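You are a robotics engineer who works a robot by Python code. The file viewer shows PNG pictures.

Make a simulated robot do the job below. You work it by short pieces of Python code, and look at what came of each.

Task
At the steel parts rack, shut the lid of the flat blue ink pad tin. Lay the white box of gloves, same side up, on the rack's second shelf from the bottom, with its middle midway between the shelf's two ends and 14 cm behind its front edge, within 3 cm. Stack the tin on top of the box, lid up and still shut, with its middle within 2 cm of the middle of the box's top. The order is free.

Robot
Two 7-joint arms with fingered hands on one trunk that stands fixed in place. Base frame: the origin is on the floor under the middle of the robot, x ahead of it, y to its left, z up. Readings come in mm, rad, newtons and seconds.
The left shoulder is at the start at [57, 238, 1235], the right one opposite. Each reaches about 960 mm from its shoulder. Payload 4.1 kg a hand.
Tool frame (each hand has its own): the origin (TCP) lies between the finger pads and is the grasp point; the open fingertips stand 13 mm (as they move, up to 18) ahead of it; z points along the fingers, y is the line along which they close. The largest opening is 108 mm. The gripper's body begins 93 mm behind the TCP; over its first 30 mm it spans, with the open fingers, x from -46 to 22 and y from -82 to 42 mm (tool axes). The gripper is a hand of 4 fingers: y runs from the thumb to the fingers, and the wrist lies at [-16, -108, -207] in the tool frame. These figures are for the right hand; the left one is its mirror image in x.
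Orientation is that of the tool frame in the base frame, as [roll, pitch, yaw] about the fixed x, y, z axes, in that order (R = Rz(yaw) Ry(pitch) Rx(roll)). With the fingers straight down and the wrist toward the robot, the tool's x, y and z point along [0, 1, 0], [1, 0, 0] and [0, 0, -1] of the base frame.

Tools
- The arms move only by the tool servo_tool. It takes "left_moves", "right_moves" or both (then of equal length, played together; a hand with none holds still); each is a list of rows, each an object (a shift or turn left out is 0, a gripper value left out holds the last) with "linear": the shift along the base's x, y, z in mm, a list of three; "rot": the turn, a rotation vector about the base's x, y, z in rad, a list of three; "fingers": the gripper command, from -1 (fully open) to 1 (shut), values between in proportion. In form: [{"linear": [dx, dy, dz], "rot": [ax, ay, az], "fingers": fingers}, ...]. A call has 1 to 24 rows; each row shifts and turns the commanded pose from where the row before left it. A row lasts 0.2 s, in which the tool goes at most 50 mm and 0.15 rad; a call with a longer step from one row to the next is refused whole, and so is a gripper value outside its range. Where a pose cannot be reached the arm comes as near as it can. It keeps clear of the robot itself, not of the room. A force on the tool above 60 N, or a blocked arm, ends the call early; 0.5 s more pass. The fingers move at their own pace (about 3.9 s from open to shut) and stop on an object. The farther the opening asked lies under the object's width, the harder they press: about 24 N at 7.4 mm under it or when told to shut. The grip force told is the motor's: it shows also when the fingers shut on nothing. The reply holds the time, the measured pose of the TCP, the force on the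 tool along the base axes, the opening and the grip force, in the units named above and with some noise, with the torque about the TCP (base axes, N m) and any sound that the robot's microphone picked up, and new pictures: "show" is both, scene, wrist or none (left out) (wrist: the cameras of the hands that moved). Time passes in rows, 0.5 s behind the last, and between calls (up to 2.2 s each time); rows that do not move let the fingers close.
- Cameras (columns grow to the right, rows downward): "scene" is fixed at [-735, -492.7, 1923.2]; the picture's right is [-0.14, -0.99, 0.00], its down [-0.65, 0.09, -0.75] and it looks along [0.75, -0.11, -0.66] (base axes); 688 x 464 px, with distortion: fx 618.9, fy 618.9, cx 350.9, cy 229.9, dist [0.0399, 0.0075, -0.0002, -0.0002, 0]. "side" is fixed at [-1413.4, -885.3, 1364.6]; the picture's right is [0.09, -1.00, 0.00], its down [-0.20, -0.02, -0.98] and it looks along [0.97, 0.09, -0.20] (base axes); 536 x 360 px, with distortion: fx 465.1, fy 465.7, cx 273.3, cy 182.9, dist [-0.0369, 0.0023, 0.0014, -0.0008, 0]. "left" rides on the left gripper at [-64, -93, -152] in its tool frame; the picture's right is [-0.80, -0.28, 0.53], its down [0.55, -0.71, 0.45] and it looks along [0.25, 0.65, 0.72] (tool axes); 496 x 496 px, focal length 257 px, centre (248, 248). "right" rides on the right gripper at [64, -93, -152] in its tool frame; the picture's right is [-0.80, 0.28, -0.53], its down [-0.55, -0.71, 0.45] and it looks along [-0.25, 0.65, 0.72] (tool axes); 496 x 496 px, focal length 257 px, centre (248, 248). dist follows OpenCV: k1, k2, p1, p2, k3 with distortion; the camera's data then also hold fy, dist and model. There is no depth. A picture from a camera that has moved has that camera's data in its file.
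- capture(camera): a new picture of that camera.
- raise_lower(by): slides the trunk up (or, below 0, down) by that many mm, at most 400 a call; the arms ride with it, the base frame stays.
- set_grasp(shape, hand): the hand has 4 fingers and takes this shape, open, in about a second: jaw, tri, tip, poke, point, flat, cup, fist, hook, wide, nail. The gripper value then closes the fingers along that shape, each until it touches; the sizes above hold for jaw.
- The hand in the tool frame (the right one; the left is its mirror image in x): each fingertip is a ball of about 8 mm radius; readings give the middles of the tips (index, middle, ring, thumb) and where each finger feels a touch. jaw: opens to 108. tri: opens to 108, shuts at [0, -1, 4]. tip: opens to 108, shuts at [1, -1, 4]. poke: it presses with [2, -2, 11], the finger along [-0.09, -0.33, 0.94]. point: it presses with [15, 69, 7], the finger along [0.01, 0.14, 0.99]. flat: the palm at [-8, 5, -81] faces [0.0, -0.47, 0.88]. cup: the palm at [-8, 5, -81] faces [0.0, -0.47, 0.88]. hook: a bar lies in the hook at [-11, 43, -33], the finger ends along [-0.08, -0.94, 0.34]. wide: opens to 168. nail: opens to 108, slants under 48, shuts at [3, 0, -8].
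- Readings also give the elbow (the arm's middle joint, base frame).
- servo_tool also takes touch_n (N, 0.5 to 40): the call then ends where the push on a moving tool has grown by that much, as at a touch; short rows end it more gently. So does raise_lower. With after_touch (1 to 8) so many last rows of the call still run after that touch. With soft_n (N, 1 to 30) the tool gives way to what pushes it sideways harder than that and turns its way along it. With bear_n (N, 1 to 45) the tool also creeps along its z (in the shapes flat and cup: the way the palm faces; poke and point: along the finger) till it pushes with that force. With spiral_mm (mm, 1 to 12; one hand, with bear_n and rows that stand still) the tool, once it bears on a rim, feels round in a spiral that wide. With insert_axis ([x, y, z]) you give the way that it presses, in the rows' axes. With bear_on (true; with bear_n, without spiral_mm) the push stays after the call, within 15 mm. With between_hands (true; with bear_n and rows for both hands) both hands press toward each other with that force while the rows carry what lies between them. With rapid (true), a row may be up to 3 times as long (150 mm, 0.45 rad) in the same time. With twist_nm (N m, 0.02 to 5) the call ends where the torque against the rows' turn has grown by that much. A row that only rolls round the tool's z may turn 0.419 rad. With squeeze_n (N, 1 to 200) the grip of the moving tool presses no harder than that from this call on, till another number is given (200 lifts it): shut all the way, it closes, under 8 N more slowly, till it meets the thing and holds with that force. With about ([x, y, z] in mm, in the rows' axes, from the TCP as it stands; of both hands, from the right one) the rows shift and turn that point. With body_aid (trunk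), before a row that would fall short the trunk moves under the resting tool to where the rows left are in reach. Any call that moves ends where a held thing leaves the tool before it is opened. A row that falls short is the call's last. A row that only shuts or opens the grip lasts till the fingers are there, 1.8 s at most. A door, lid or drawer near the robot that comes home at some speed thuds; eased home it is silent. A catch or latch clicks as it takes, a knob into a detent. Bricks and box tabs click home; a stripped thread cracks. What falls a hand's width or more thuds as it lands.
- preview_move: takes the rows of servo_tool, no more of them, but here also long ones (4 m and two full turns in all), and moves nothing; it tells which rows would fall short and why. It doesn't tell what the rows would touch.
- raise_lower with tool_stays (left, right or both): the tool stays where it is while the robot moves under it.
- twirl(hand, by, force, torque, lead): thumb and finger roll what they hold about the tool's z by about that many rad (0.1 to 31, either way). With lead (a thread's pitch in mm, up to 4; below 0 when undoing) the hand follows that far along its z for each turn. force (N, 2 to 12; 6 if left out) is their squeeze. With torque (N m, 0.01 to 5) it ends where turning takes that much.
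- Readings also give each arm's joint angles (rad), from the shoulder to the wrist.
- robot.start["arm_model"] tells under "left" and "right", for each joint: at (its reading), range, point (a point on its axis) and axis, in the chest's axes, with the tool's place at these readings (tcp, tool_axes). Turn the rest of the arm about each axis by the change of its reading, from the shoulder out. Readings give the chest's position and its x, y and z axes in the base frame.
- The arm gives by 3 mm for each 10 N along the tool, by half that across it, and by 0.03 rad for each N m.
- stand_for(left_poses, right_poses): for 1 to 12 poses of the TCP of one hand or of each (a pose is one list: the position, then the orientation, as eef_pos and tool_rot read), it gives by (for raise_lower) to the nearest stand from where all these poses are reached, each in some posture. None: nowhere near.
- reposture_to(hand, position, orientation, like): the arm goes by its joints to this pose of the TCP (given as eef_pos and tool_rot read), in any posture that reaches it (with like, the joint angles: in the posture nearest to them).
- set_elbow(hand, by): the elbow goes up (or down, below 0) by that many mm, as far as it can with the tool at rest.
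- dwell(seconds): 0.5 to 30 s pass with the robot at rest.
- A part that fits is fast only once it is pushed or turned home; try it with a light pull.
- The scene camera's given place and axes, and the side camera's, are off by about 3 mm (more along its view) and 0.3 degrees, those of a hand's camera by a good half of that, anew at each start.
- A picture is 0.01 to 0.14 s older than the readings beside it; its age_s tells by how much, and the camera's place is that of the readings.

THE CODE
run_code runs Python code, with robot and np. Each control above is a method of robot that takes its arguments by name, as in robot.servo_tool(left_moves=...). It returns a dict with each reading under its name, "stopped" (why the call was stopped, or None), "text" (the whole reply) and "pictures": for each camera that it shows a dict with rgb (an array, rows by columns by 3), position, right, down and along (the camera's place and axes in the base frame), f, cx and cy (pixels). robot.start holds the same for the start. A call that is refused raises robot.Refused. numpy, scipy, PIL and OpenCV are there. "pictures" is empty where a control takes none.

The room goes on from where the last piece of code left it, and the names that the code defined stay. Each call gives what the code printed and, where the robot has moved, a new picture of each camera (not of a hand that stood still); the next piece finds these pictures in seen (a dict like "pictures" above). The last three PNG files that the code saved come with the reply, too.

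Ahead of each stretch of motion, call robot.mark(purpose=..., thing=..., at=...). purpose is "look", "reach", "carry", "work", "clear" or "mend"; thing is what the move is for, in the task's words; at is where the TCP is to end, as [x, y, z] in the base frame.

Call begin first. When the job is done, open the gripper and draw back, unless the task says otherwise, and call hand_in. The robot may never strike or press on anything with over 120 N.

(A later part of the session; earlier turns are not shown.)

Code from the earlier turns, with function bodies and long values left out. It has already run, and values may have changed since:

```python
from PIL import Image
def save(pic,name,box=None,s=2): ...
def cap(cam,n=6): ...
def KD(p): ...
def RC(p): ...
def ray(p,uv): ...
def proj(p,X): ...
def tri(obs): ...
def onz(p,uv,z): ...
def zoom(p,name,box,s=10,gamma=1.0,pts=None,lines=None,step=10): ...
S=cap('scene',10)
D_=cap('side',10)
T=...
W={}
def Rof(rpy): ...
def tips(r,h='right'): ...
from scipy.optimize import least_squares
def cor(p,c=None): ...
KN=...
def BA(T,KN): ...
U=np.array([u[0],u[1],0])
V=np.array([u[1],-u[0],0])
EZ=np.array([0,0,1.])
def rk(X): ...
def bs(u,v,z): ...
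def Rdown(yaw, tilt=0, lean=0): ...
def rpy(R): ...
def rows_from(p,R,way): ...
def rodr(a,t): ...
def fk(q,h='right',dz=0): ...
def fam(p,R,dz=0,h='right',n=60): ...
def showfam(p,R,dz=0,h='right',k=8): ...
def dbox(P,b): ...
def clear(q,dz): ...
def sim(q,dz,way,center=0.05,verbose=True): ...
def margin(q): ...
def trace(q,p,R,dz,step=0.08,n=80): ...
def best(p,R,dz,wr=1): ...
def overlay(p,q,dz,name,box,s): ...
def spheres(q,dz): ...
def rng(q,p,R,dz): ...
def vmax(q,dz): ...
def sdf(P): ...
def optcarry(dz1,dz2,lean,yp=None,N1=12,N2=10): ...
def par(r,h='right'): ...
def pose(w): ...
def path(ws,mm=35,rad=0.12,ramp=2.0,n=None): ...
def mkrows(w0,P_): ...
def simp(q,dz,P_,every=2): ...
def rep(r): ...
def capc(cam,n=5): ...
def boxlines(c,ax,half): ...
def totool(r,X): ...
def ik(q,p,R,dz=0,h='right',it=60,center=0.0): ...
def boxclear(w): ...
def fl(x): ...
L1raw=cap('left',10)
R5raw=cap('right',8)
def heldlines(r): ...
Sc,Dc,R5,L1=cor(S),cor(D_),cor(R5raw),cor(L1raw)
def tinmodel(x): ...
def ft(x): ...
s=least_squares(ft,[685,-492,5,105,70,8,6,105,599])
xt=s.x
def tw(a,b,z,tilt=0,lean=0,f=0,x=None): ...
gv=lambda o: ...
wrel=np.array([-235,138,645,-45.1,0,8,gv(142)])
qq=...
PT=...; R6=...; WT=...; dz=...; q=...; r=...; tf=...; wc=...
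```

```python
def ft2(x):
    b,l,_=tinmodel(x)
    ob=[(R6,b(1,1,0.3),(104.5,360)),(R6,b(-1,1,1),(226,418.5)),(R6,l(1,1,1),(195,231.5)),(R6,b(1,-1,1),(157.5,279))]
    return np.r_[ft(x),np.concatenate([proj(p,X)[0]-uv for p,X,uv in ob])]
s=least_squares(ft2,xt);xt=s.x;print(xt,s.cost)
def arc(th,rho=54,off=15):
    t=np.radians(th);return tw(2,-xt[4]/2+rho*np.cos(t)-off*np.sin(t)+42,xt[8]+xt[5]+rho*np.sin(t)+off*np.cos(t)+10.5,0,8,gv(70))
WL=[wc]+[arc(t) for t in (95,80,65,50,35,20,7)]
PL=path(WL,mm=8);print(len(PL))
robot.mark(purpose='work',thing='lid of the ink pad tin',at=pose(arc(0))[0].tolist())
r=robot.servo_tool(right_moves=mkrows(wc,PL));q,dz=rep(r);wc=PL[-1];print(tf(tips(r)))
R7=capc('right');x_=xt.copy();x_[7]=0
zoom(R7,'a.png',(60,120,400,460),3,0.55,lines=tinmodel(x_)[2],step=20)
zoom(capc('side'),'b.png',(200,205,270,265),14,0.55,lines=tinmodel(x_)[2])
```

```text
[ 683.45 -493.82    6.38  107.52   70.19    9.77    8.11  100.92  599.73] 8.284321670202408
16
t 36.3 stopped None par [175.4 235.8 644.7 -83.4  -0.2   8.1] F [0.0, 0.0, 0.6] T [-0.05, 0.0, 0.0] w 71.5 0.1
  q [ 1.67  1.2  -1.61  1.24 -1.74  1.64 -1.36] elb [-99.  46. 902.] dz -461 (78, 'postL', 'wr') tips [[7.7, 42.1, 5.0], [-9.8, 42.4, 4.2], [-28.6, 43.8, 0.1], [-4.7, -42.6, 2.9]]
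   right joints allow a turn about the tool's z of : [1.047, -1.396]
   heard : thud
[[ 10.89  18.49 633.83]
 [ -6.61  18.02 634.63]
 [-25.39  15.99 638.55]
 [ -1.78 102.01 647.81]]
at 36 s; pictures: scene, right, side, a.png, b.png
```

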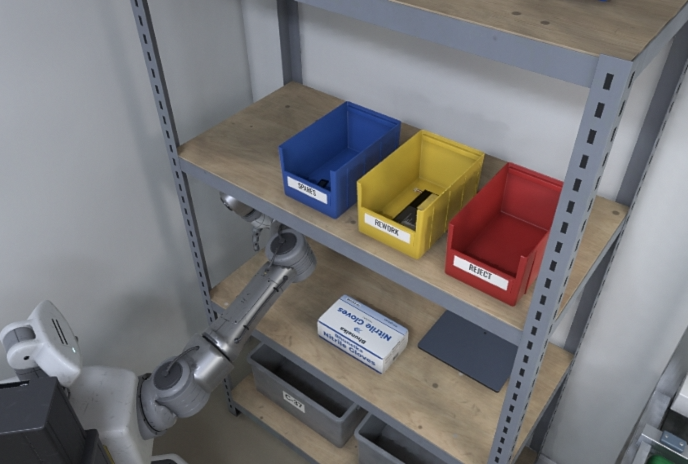

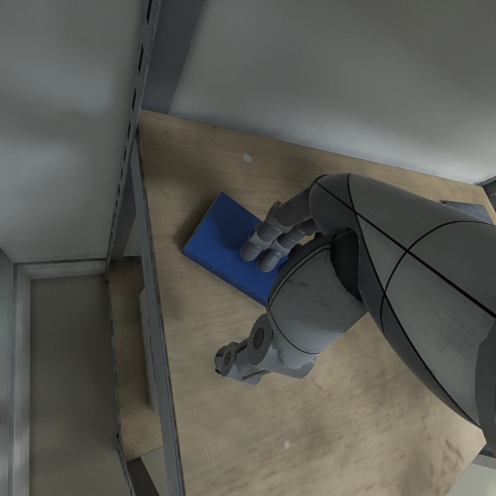

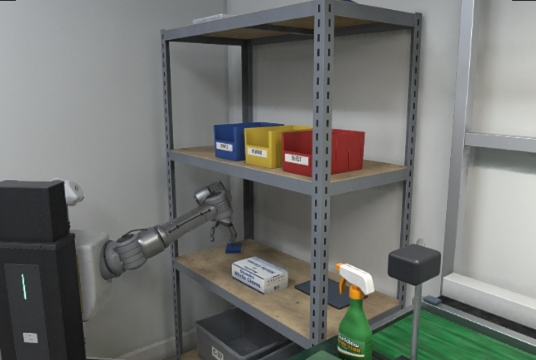

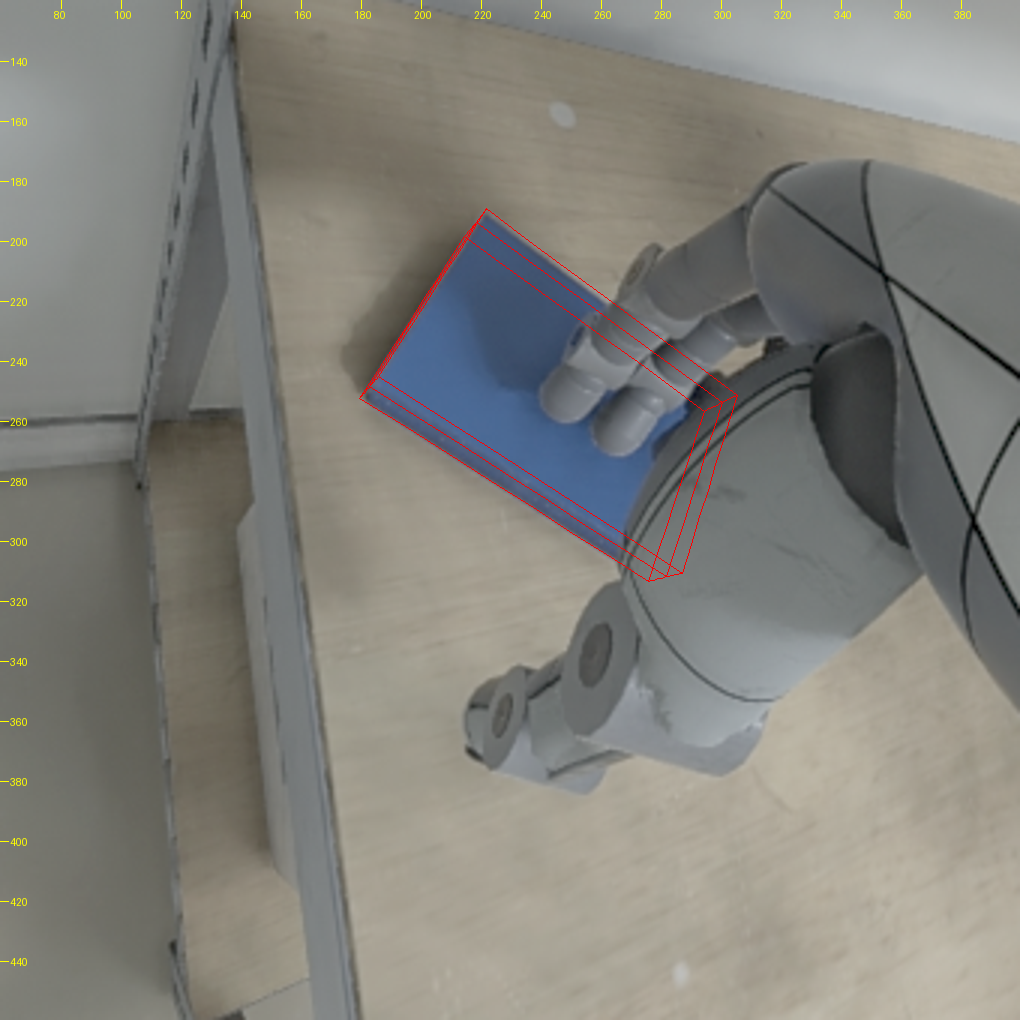

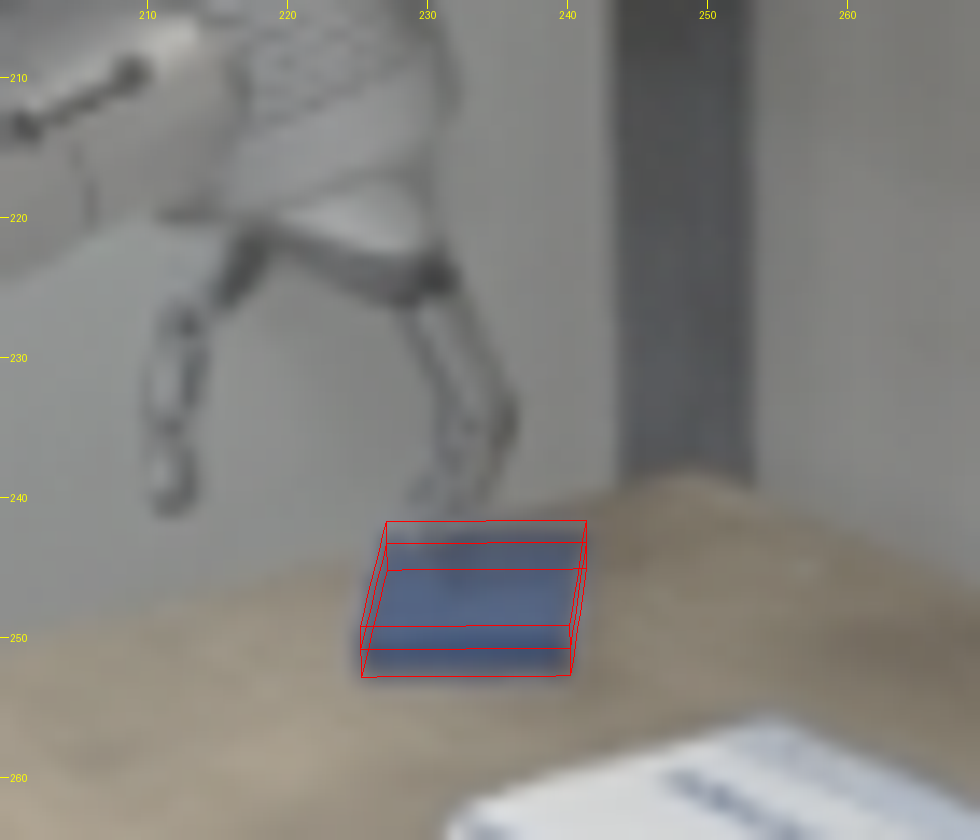

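```python
zoom(R7,'b.png',(170,180,290,315),8,0.5)
r=robot.servo_tool(right_moves=[{'linear':[0,0,-3]}]*6,touch_n=6);q,dz=rep(r);print(tf(tips(r)))
R8raw=cap('right',10);R8raw['name']='right';R8=cor(R8raw)
zoom(R8,'a.png',(165,170,290,310),8,0.5)
```

```text
t 38.0 stopped stopped in row 6 (right hand): the force on the tool changed by as much as was asked; the commanded pose now lies on the row's line, as far along as the tool got par [171.7 237.8 633.7 -83.5  -0.3   7.9] F [-0.6, 0.0, 1.2] T [-0.08, -0.05, 0.01] w 71.5 0.1
  q [ 1.65  1.2  -1.61  1.24 -1.74  1.63 -1.34] elb [-100.   49.  896.] dz -461 (79, 'postL', 'wr') tips [[8.7, 42.7, 5.3], [-10.7, 42.8, 4.0], [-28.6, 43.8, 0.1], [-4.7, -42.6, 2.9]]
   right_touch : [[13.6, 45.7, 13.3], None, None, None]
   right joints allow a turn about the tool's z of : [1.047, -1.396]
   stopped in row 6 (right hand) : the force on the tool changed by as much as was asked; the commanded pose now lies on the row's line, as far along as the tool got
[[ 10.14  14.05 622.55]
 [ -9.25  13.74 623.92]
 [-27.13  12.18 627.74]
 [ -3.33  98.19 636.69]]
at 38 s; pictures: scene, right, side, b.png, a.png
```

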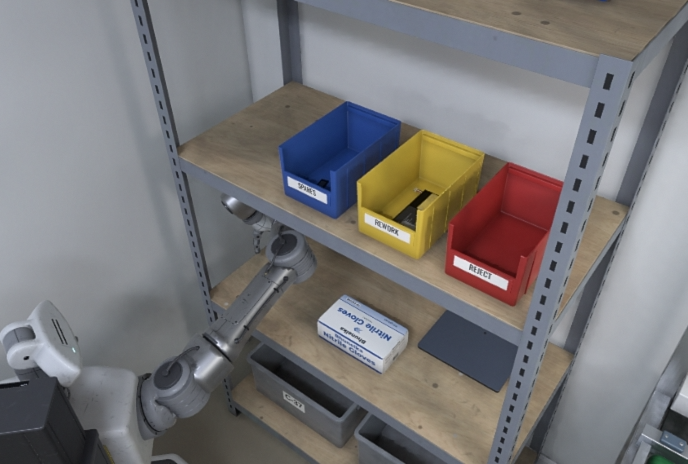

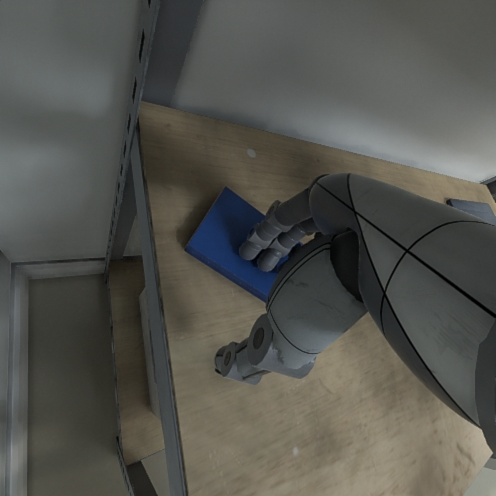

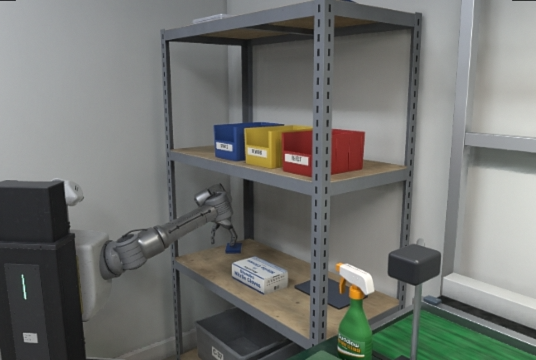

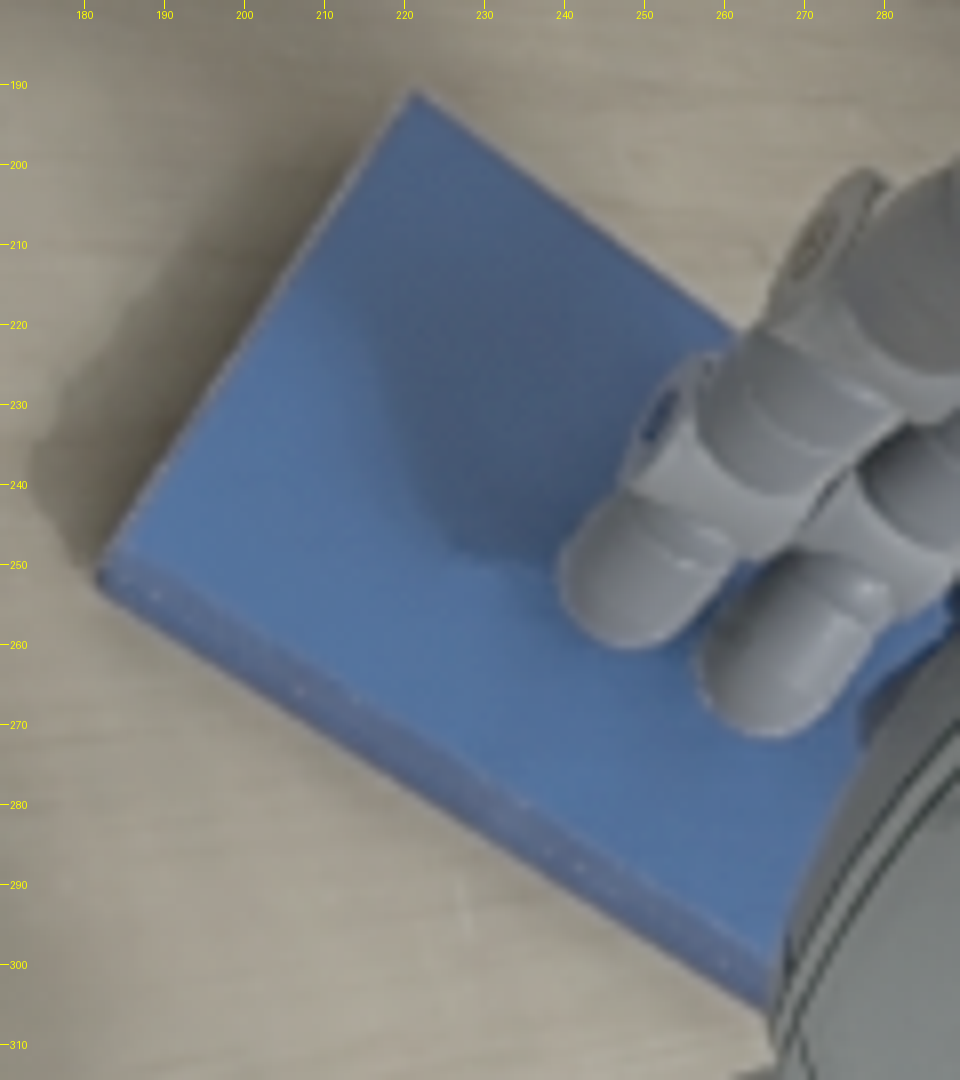

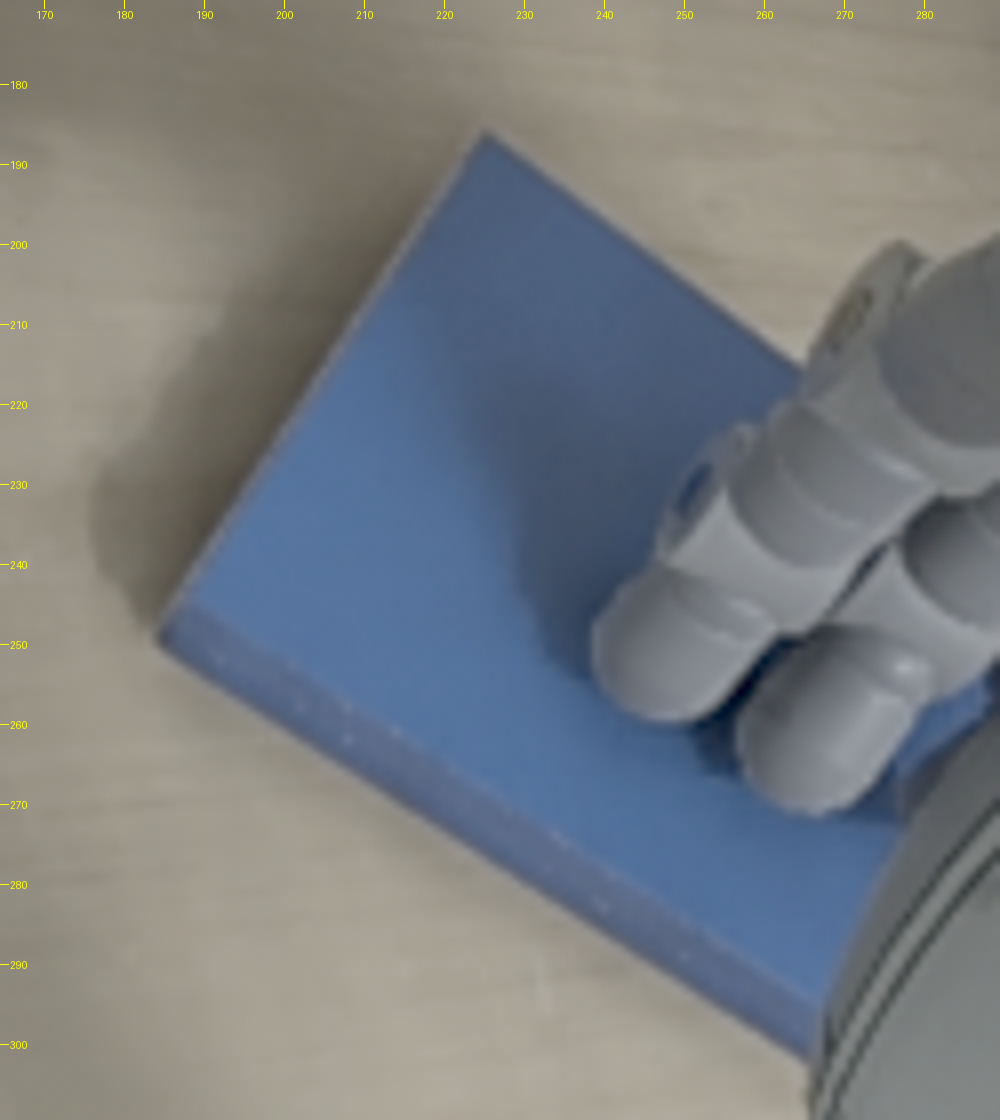

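```python
E=tf([onz(R7,(221.3,190.5),614.3),onz(R8,(225,185.4),614.3),onz(R7,(262,221),614.3),onz(R8,(265,216),614.3),onz(R7,(181.3,252),600),onz(R8,(183.8,249.5),600),onz(R7,(265,306.3),600),onz(R8,(265,302),600)]);print(E)
bmid=E[:,1].mean();print(bmid)
if abs(bmid)<4:
    wc=np.r_[par(r),gv(70)];wc[3:6]=[xt[2]-90,0,8]
    WG=[wc,tw(7,40,639,1,5,gv(92)),tw(7,bmid+7,633,3,-1,gv(92)),tw(7,bmid,618,3,-2,gv(92))]
    PG=path(WG,mm=12)
    robot.mark(purpose='reach',thing='ink pad tin',at=pose(tw(7,bmid,612))[0].tolist())
    r=robot.servo_tool(right_moves=mkrows(wc,PG));q,dz=rep(r);wc=PG[-1];print(tf(tips(r)))
    if r['stopped'] is None and 'right_touch' not in r:
        r=robot.servo_tool(right_moves=[{'linear':[0,0,-2],'fingers':gv(82)}]*7,touch_n=3);q,dz=rep(r);print(tf(tips(r)))
    R9=capc('right');zoom(R9,'a.png',(100,180,340,420),4,0.55,step=20)
    zoom(capc('side'),'b.png',(200,205,270,265),14,0.55)
```

```text
[[ 53.18 -36.33 614.3 ]
 [ 56.2  -36.41 614.3 ]
 [  2.79 -35.96 614.3 ]
 [  8.6  -35.7  614.3 ]
 [ 52.58  34.18 600.  ]
 [ 55.4   33.99 600.  ]
 [-40.34  35.06 600.  ]
 [-30.02  34.47 600.  ]]
-0.8367317108949912
t 40.0 stopped None par [143.9 283.8 618.1 -83.6   2.9  -1.6] F [0.0, 0.3, 0.1] T [-0.02, 0.01, -0.02] w 91.0 0.1
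  q [ 1.64  1.22 -1.66  1.25 -1.9   1.56 -1.31] elb [-108.   47.  891.] dz -461 (71, 'sh2', 'wrist') tips [[8.3, 53.2, 5.2], [-9.3, 52.3, 4.4], [-28.6, 53.5, -0.4], [-6.4, -53.9, 2.6]]
   right joints allow a turn about the tool's z of : [1.222, -1.396]
[[ 16.72 -51.01 614.85]
 [ -0.9  -50.09 614.73]
 [-20.42 -51.14 618.57]
 [  2.09  56.12 613.64]]
t 41.3 stopped stopped in row 4 (right hand): the force on the tool changed by as much as was asked; the commanded pose now lies on the row's line, as far along as the tool got par [143.9 284.3 611.3 -83.6   2.9  -1.6] F [0.4, -0.7, -0.6] T [-0.02, -0.03, 0.02] w 82.4 0.0
  q [ 1.63  1.22 -1.66  1.25 -1.91  1.55 -1.3 ] elb [-104.   50.  890.] dz -461 (64, 'sh2', 'wrist') tips [[10.0, 48.5, 5.1], [-10.1, 49.6, 3.7], [-28.3, 48.9, -0.3], [-4.9, -49.3, 2.4]]
   right joints allow a turn about the tool's z of : [1.222, -1.396]
   stopped in row 4 (right hand) : the force on the tool changed by as much as was asked; the commanded pose now lies on the row's line, as far along as the tool got
[[ 18.77 -46.75 608.1 ]
 [ -1.38 -47.81 608.51]
 [-19.76 -46.99 611.55]
 [  3.92  51.09 607.25]]
at 41 s; pictures: scene, right, side, a.png, b.png
```

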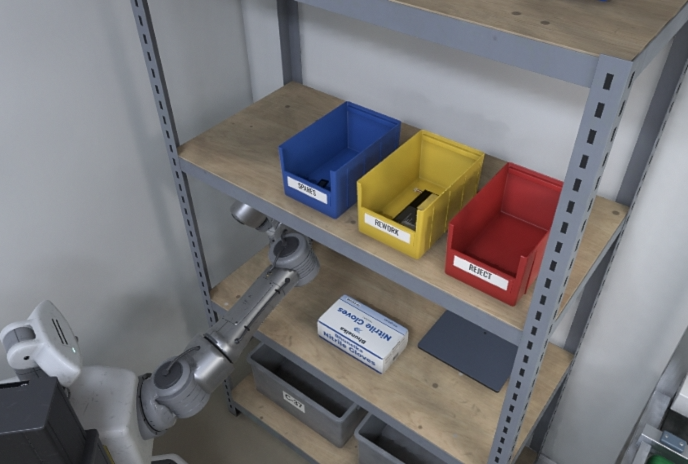

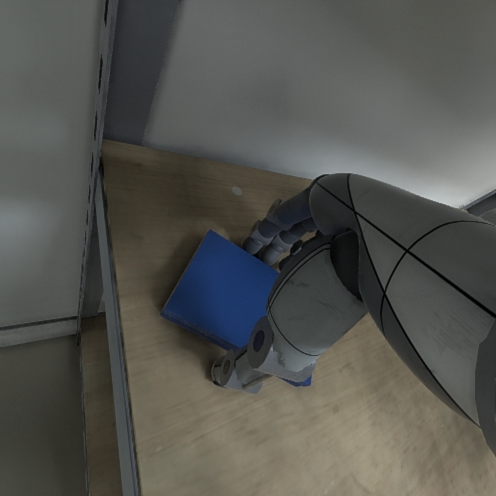

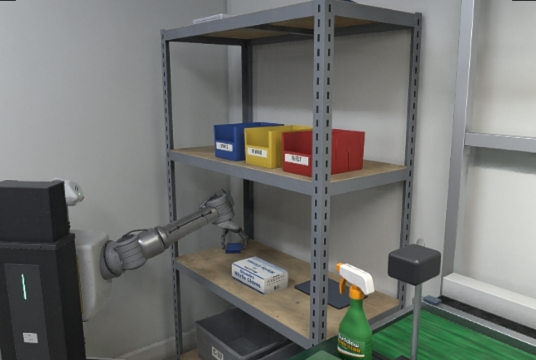

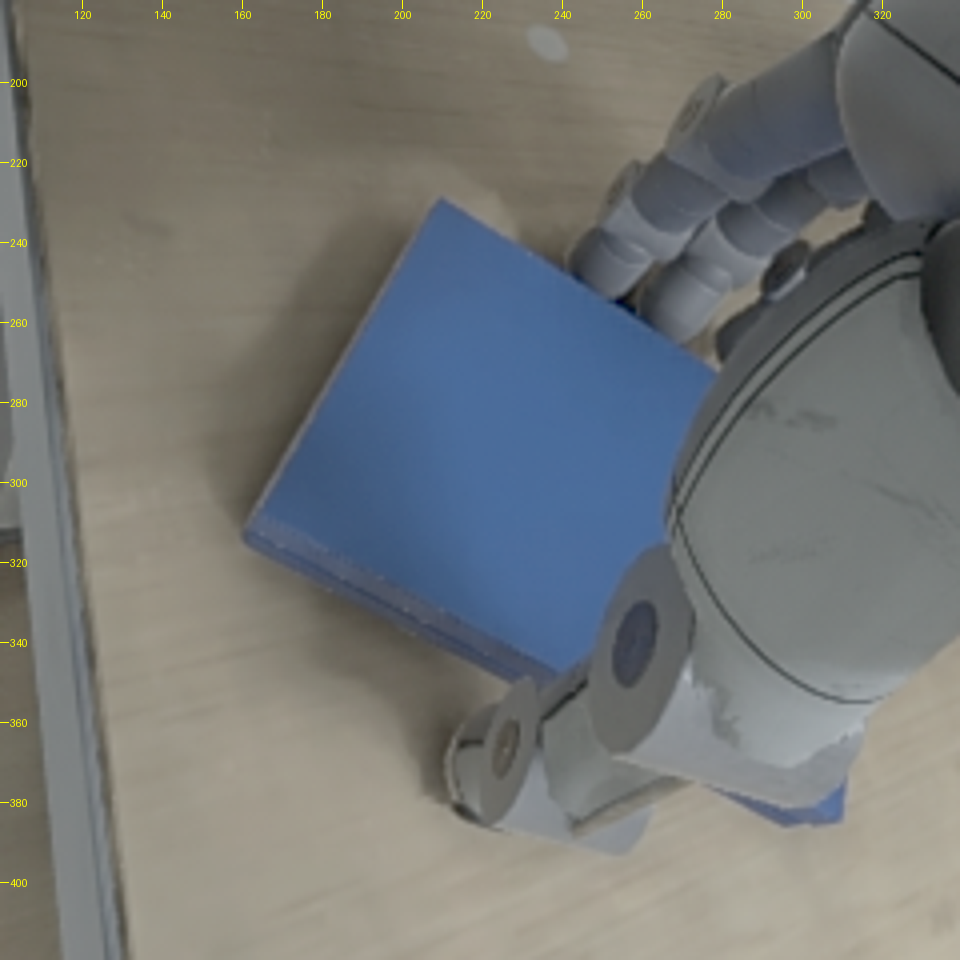

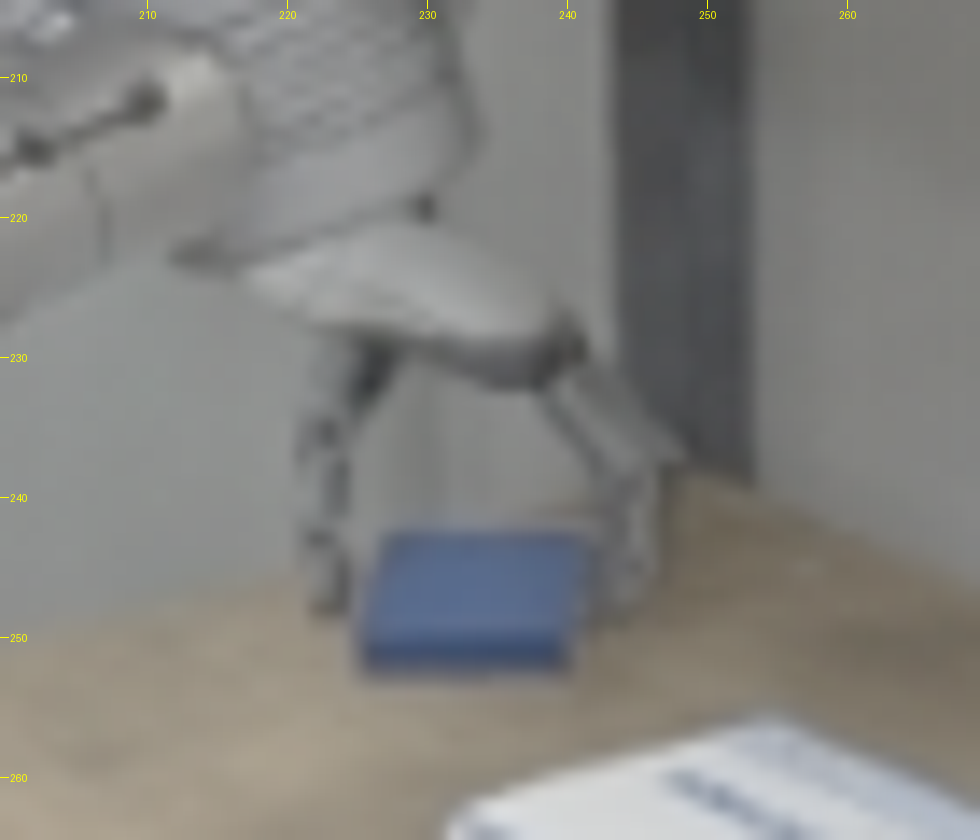

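```python
r=robot.servo_tool(right_moves=[{'linear':[0,-2,-0.6],'fingers':gv(76)},{'fingers':1}],squeeze_n=12);q,dz=rep(r);print(tf(tips(r)))
rt=r;R10=capc('right')
if r['stopped'] is None and 62<r['right_grip_width']<78:
    robot.mark(purpose='carry',thing='ink pad tin',at=bs(-236,140,676).tolist())
    r=robot.servo_tool(right_moves=[{'linear':[0,0,d]} for d in (4,7,7)]);q,dz=rep(r)
R11=capc('right');zoom(R11,'a.png',(100,180,340,420),4,0.55,step=20);zoom(R10,'c.png',(100,180,340,420),4,0.55,step=20)
zoom(capc('side'),'b.png',(200,205,270,265),14,0.55)
```

```text
t 42.6 stopped None par [141.  287.  611.6 -83.8   2.9  -1.7] F [1.3, -0.8, 2.9] T [0.12, 0.02, 0.04] w 66.7 12.0
  q [ 1.63  1.21 -1.66  1.25 -1.91  1.55 -1.31] elb [-104.   50.  890.] dz -461 (64, 'sh2', 'wrist') tips [[8.2, 42.4, 4.5], [-10.0, 42.0, 3.7], [-27.6, 42.0, 0.7], [-4.3, -40.6, 3.5]]
   right_touch : [[8.4, 37.0, 3.3], [-10.1, 36.5, 5.2], [-27.4, 36.7, 0.0], [-4.0, -36.1, 4.5]]
   right joints allow a turn about the tool's z of : [1.222, -1.396]
[[ 16.23 -44.51 608.77]
 [ -1.99 -44.05 608.65]
 [-19.71 -43.92 610.76]
 [  4.01  38.51 606.69]]
t 43.7 stopped None par [140.8 286.9 627.6 -83.6   2.8  -1.8] F [0.5, 0.3, -1.0] T [0.05, 0.01, 0.01] w 67.2 11.7
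  q [ 1.65  1.22 -1.66  1.24 -1.91  1.58 -1.33] elb [-102.   49.  895.] dz -461 (82, 'sh2', 'wrist') tips [[8.6, 42.2, 3.7], [-8.6, 41.9, 4.0], [-28.1, 42.2, 0.0], [-4.3, -40.6, 3.5]]
   right_touch : [[8.2, 37.1, 3.9], [-8.7, 36.8, 4.3], [-28.0, 36.1, -0.5], [-3.8, -35.1, 3.9]]
   right joints allow a turn about the tool's z of : [1.222, -1.396]
at 44 s; pictures: scene, right, side, a.png, c.png, b.png
```

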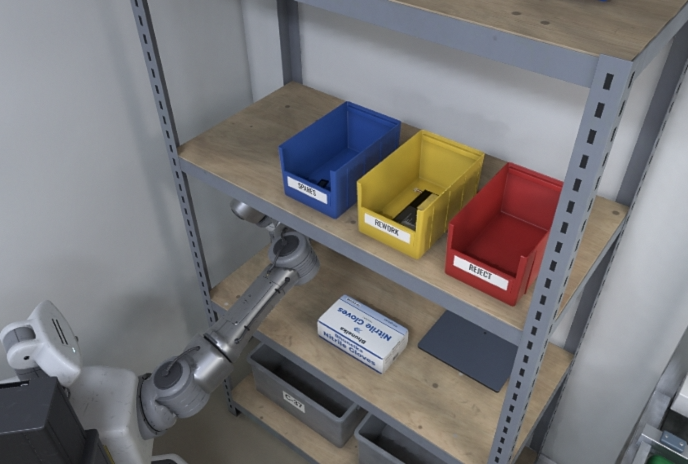

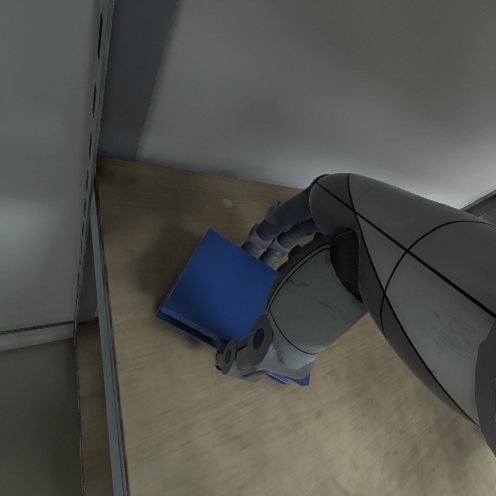

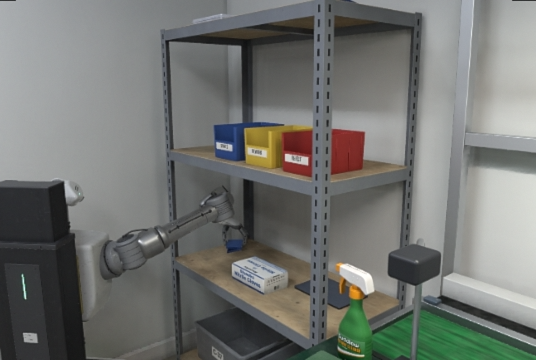

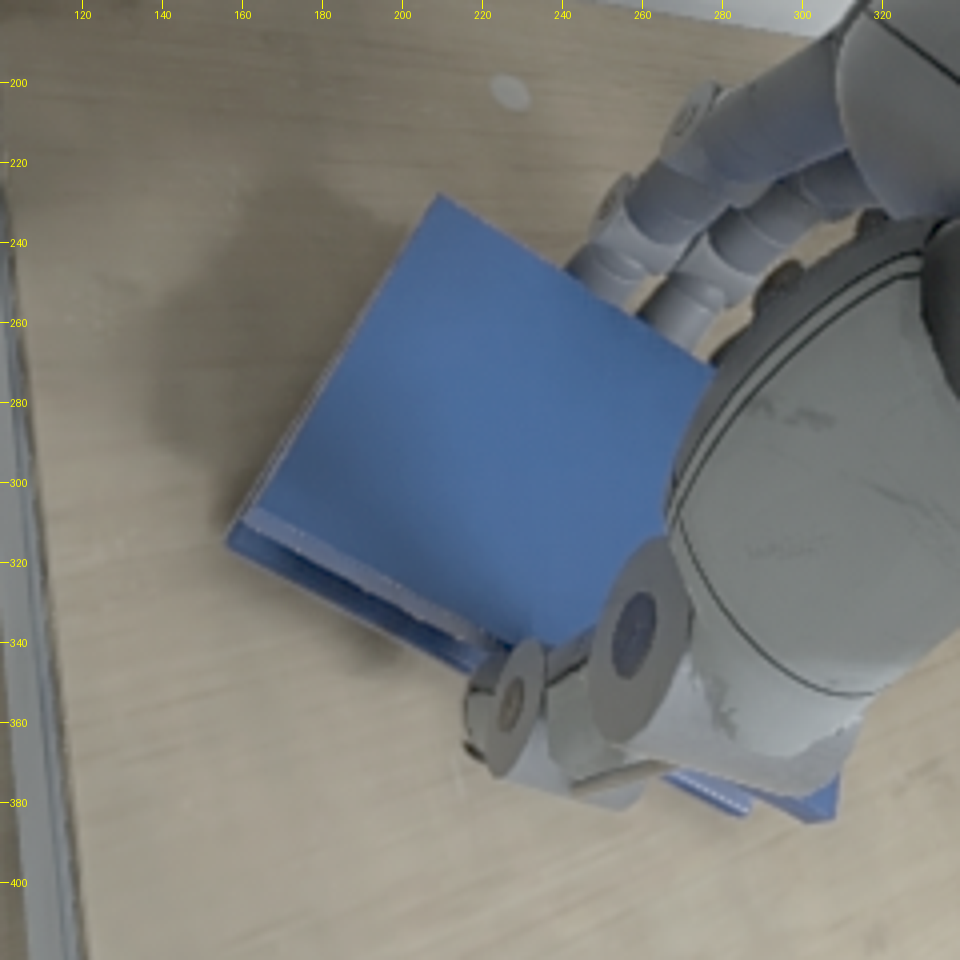

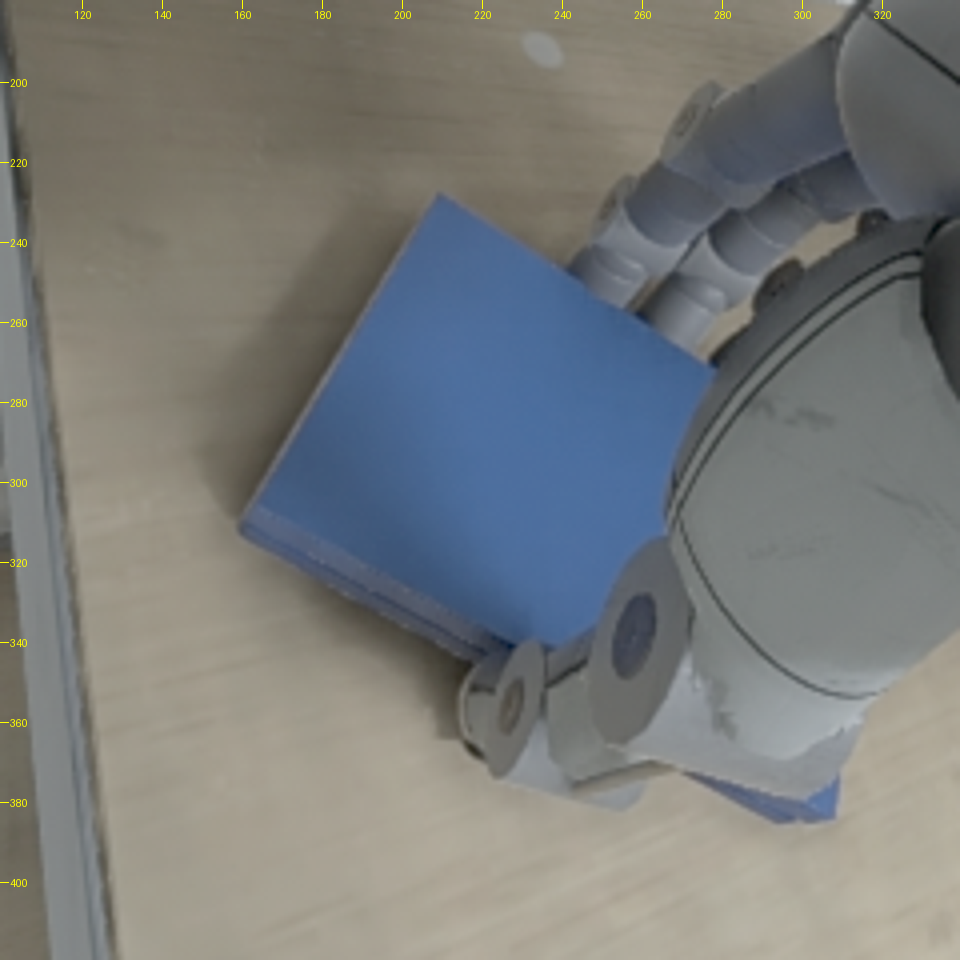

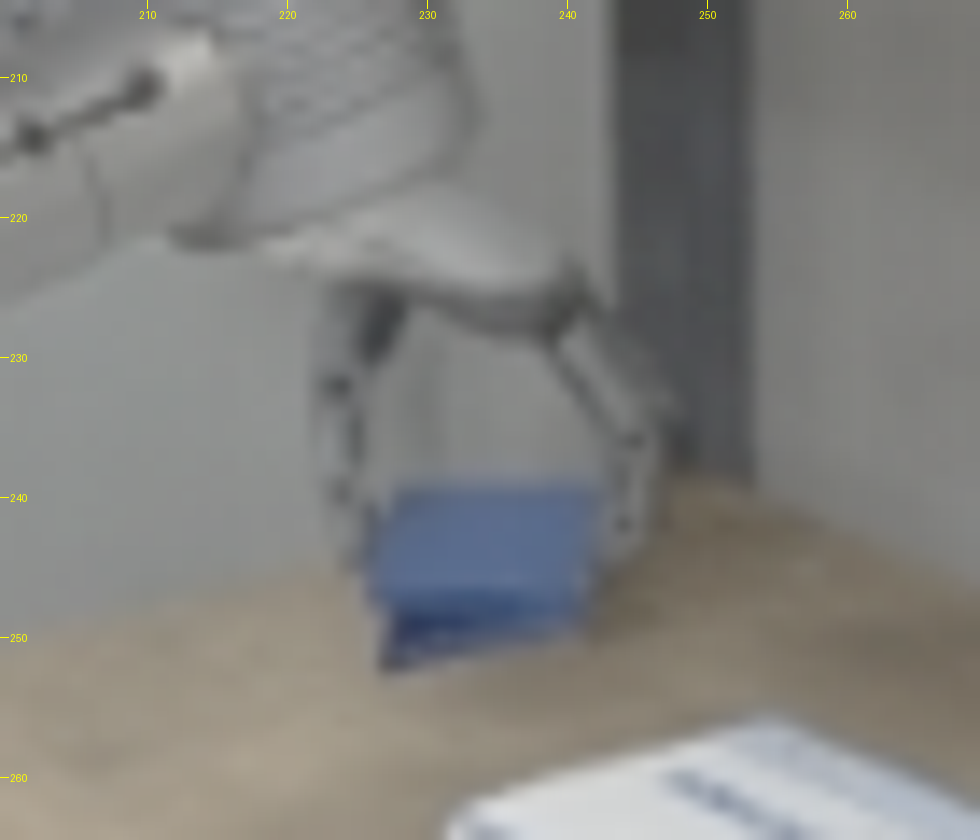

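```python
R11=capc('right',16)
def pair(ps,boxes,name,s,g=0.5):
    ims=[zoom(p,'t.jpg',b,s,g) for p,b in zip(ps,boxes)]
    o=Image.new('RGB',(sum(i.width for i in ims),max(i.height for i in ims)));x=0
    for i in ims:o.paste(i,(x,0));x+=i.width
    o.save(name)
pair([R10,R11],[(150,290,200,345)]*2,'a.png',14)
pair([R10,R11],[(262,355,315,395)]*2,'b.png',14)
pair([R6,R6],[(98,330,148,380),(190,378,240,428)],'c.png',14)
```

```text
at 44 s; pictures: a.png, b.png, c.png
```

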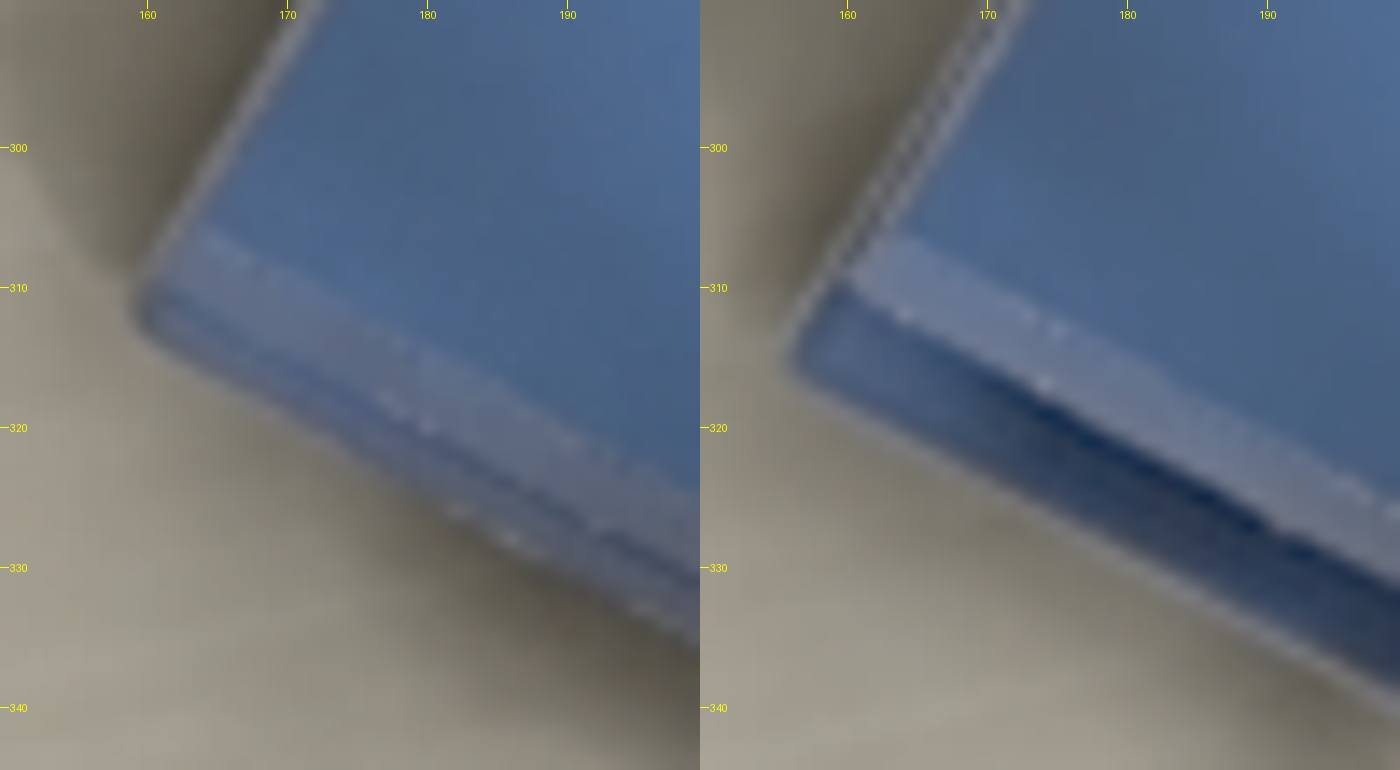

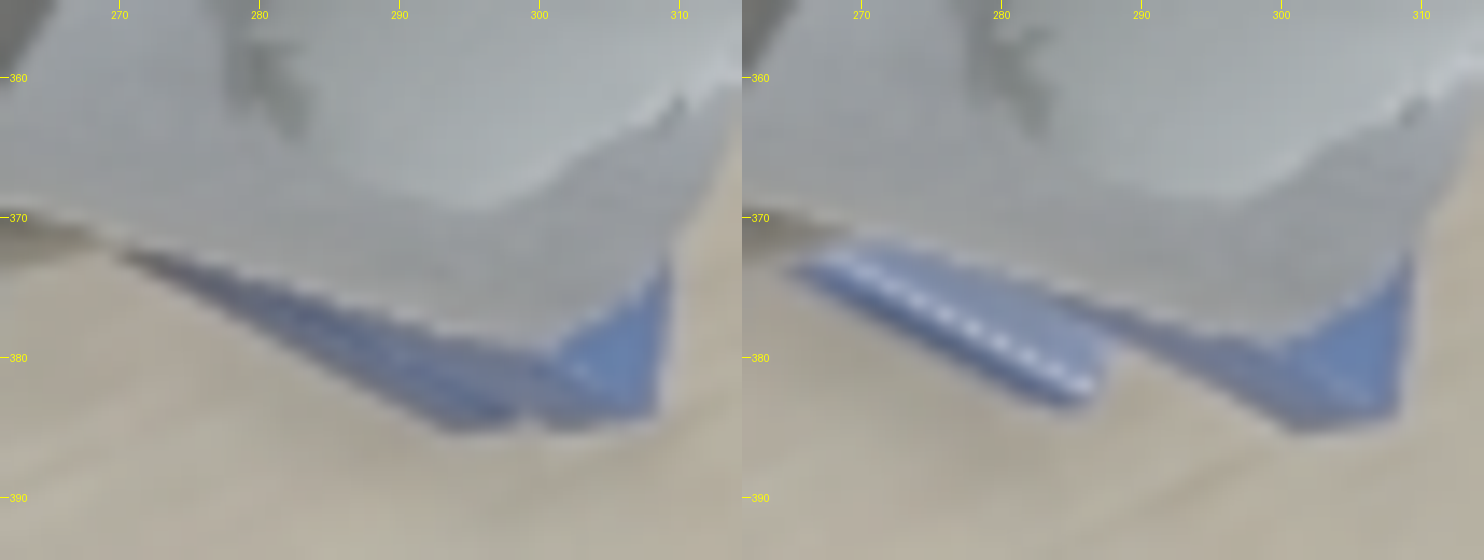

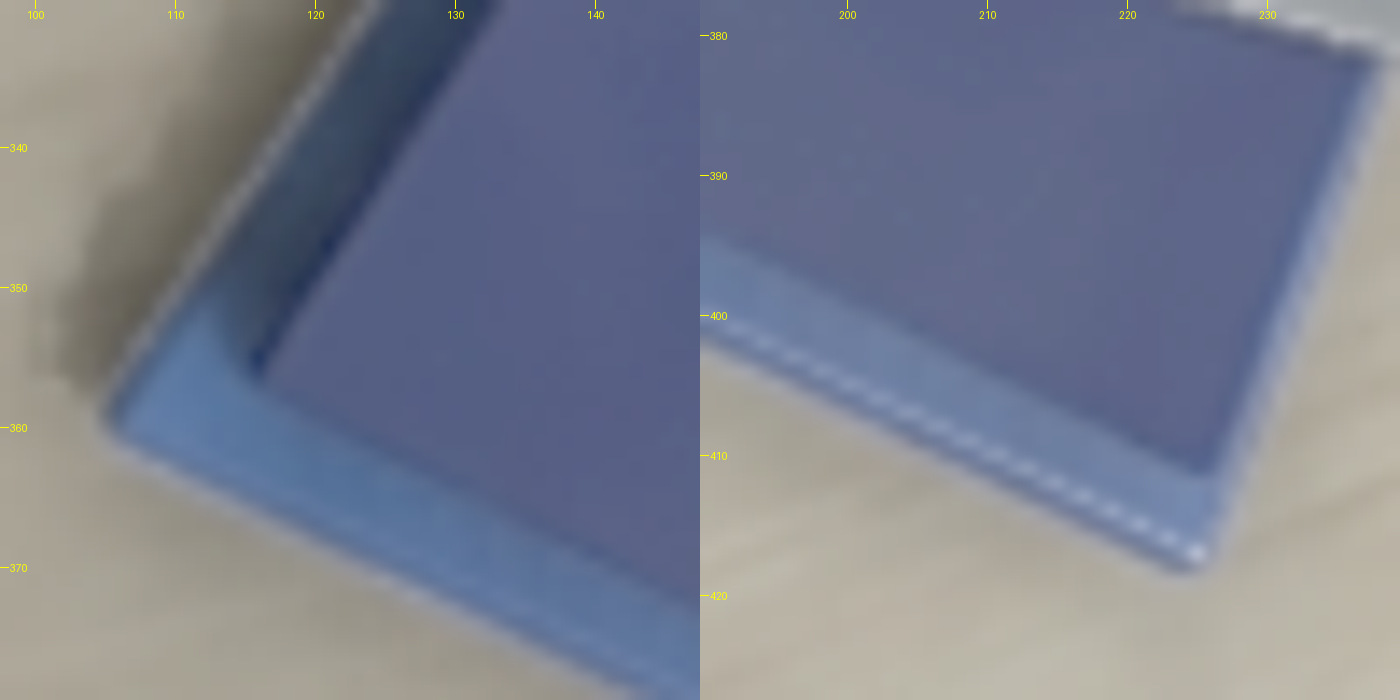

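```python
zoom(R11,'a.png',(70,140,190,420),4,0.55,step=20)
c=onz(R10,(308.3,384),614.3)
for uv in [(299.5,384.7),(292.5,385.5)]:
    o,d=ray(R10,uv);s_=((c-o)[:2]@d[:2])/(d[:2]@d[:2]);print('z',(o+d*s_)[2])
for row in (250,330,410):
    print(row,[(x,tuple(int(k) for k in R11['rgb'][row,x]),round(rk(onz(R11,(x,row),599.7))[0],1)) for x in range(int(85+(row-250)*.1),int(110+(row-250)*.1),2)])
wc=par(r)
for yaw in (-84,-100,-110):
    print(yaw);simp(q,dz,path([wc,(197,285,610,yaw,3,-6)]),50)
print('front');simp(q,dz,path([wc,(80,35,610,-45,3,-6)]),50)
print('wall',rk(onz(R7,(30,400),0)),rk(onz(R7,(30,290),0)))
```

```text
z 605.2689406272871
z 597.5193690963717
250 [(85, (55, 57, 58), np.float64(232.3)), (87, (37, 39, 39), np.float64(231.1)), (89, (39, 40, 40), np.float64(230.0)), (91, (38, 40, 39), np.float64(228.8)), (93, (75, 78, 79), np.float64(227.6)), (95, (80, 84, 85), np.float64(226.4)), (97, (78, 83, 83), np.float64(225.2)), (99, (74, 78, 79), np.float64(224.0)), (101, (53, 57, 58), np.float64(222.8)), (103, (47, 45, 39), np.float64(221.6)), (105, (85, 80, 68), np.float64(220.3)), (107, (84, 79, 66), np.float64(219.1)), (109, (82, 77, 64), np.float64(217.8))]
330 [(93, (39, 35, 27), np.float64(230.9)), (95, (38, 34, 25), np.float64(229.8)), (97, (38, 34, 26), np.float64(228.8)), (99, (43, 42, 38), np.float64(227.8)), (101, (80, 84, 84), np.float64(226.7)), (103, (76, 80, 80), np.float64(225.7)), (105, (74, 78, 79), np.float64(224.6)), (107, (57, 62, 63), np.float64(223.6)), (109, (72, 77, 79), np.float64(222.5)), (111, (66, 65, 59), np.float64(221.4)), (113, (85, 80, 67), np.float64(220.3)), (115, (105, 99, 84), np.float64(219.2)), (117, (104, 98, 82), np.float64(218.1))]
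410 [(101, (60, 57, 45), np.float64(229.7)), (103, (56, 52, 41), np.float64(228.8)), (105, (58, 56, 47), np.float64(227.9)), (107, (82, 85, 83), np.float64(227.0)), (109, (80, 84, 84), np.float64(226.0)), (111, (77, 81, 82), np.float64(225.1)), (113, (76, 81, 81), np.float64(224.2)), (115, (57, 62, 65), np.float64(223.2)), (117, (74, 79, 82), np.float64(222.3)), (119, (59, 58, 52), np.float64(221.3)), (121, (92, 87, 74), np.float64(220.3)), (123, (115, 110, 94), np.float64(219.4)), (125, (114, 108, 92), np.float64(218.4))]
-84
0 [147.8 286.7 625.4 -83.7   2.8  -2.3] [ 1.65  1.2  -1.66  1.23 -1.91  1.58 -1.32] [-99.  50. 893.] (75, 'sh2', 'wrist') 
3 [197. 285. 610. -84.   3.  -6.] [ 1.64  1.05 -1.67  1.13 -1.95  1.6  -1.26] [-43.  49. 881.] (39, 'wall', 'cam') 
-100
0 [145.5 286.7 626.1 -85.    2.8  -2.2] [ 1.65  1.2  -1.66  1.22 -1.9   1.59 -1.3 ] [-98.  50. 893.] (76, 'sh2', 'wrist') 
4 [ 197.  285.  610. -100.    3.   -6.] [ 1.63  0.94 -1.68  0.92 -1.9   1.74 -1.14] [ -4.  43. 869.] (29, 'wall', 'cam') 
-110
0 [144.3 286.8 626.5 -85.3   2.8  -2.1] [ 1.65  1.2  -1.66  1.22 -1.9   1.59 -1.3 ] [-99.  50. 893.] (76, 'sh2', 'wrist') 
5 [ 197.  285.  610. -110.    3.   -6.] [ 1.62  0.87 -1.68  0.77 -1.87  1.82 -1.09] [ 22.  38. 859.] (17, 'wall', 'wr') 
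front
0 [138.9 279.  627.1 -82.4   2.8  -1.9] [ 1.65  1.24 -1.66  1.29 -1.91  1.57 -1.31] [-113.   49.  896.] (77, 'sh2', 'wrist') 
9 [ 80.  35. 610. -45.   3.  -6.] [ 1.73  1.58 -1.65  2.38 -2.07  1.55 -1.15] [-239.   14.  921.] (58, 'sh2', 'wrist') 
wall [384.78 158.54   0.  ] [386.79 406.22   0.  ]
at 44 s; pictures: a.png
```

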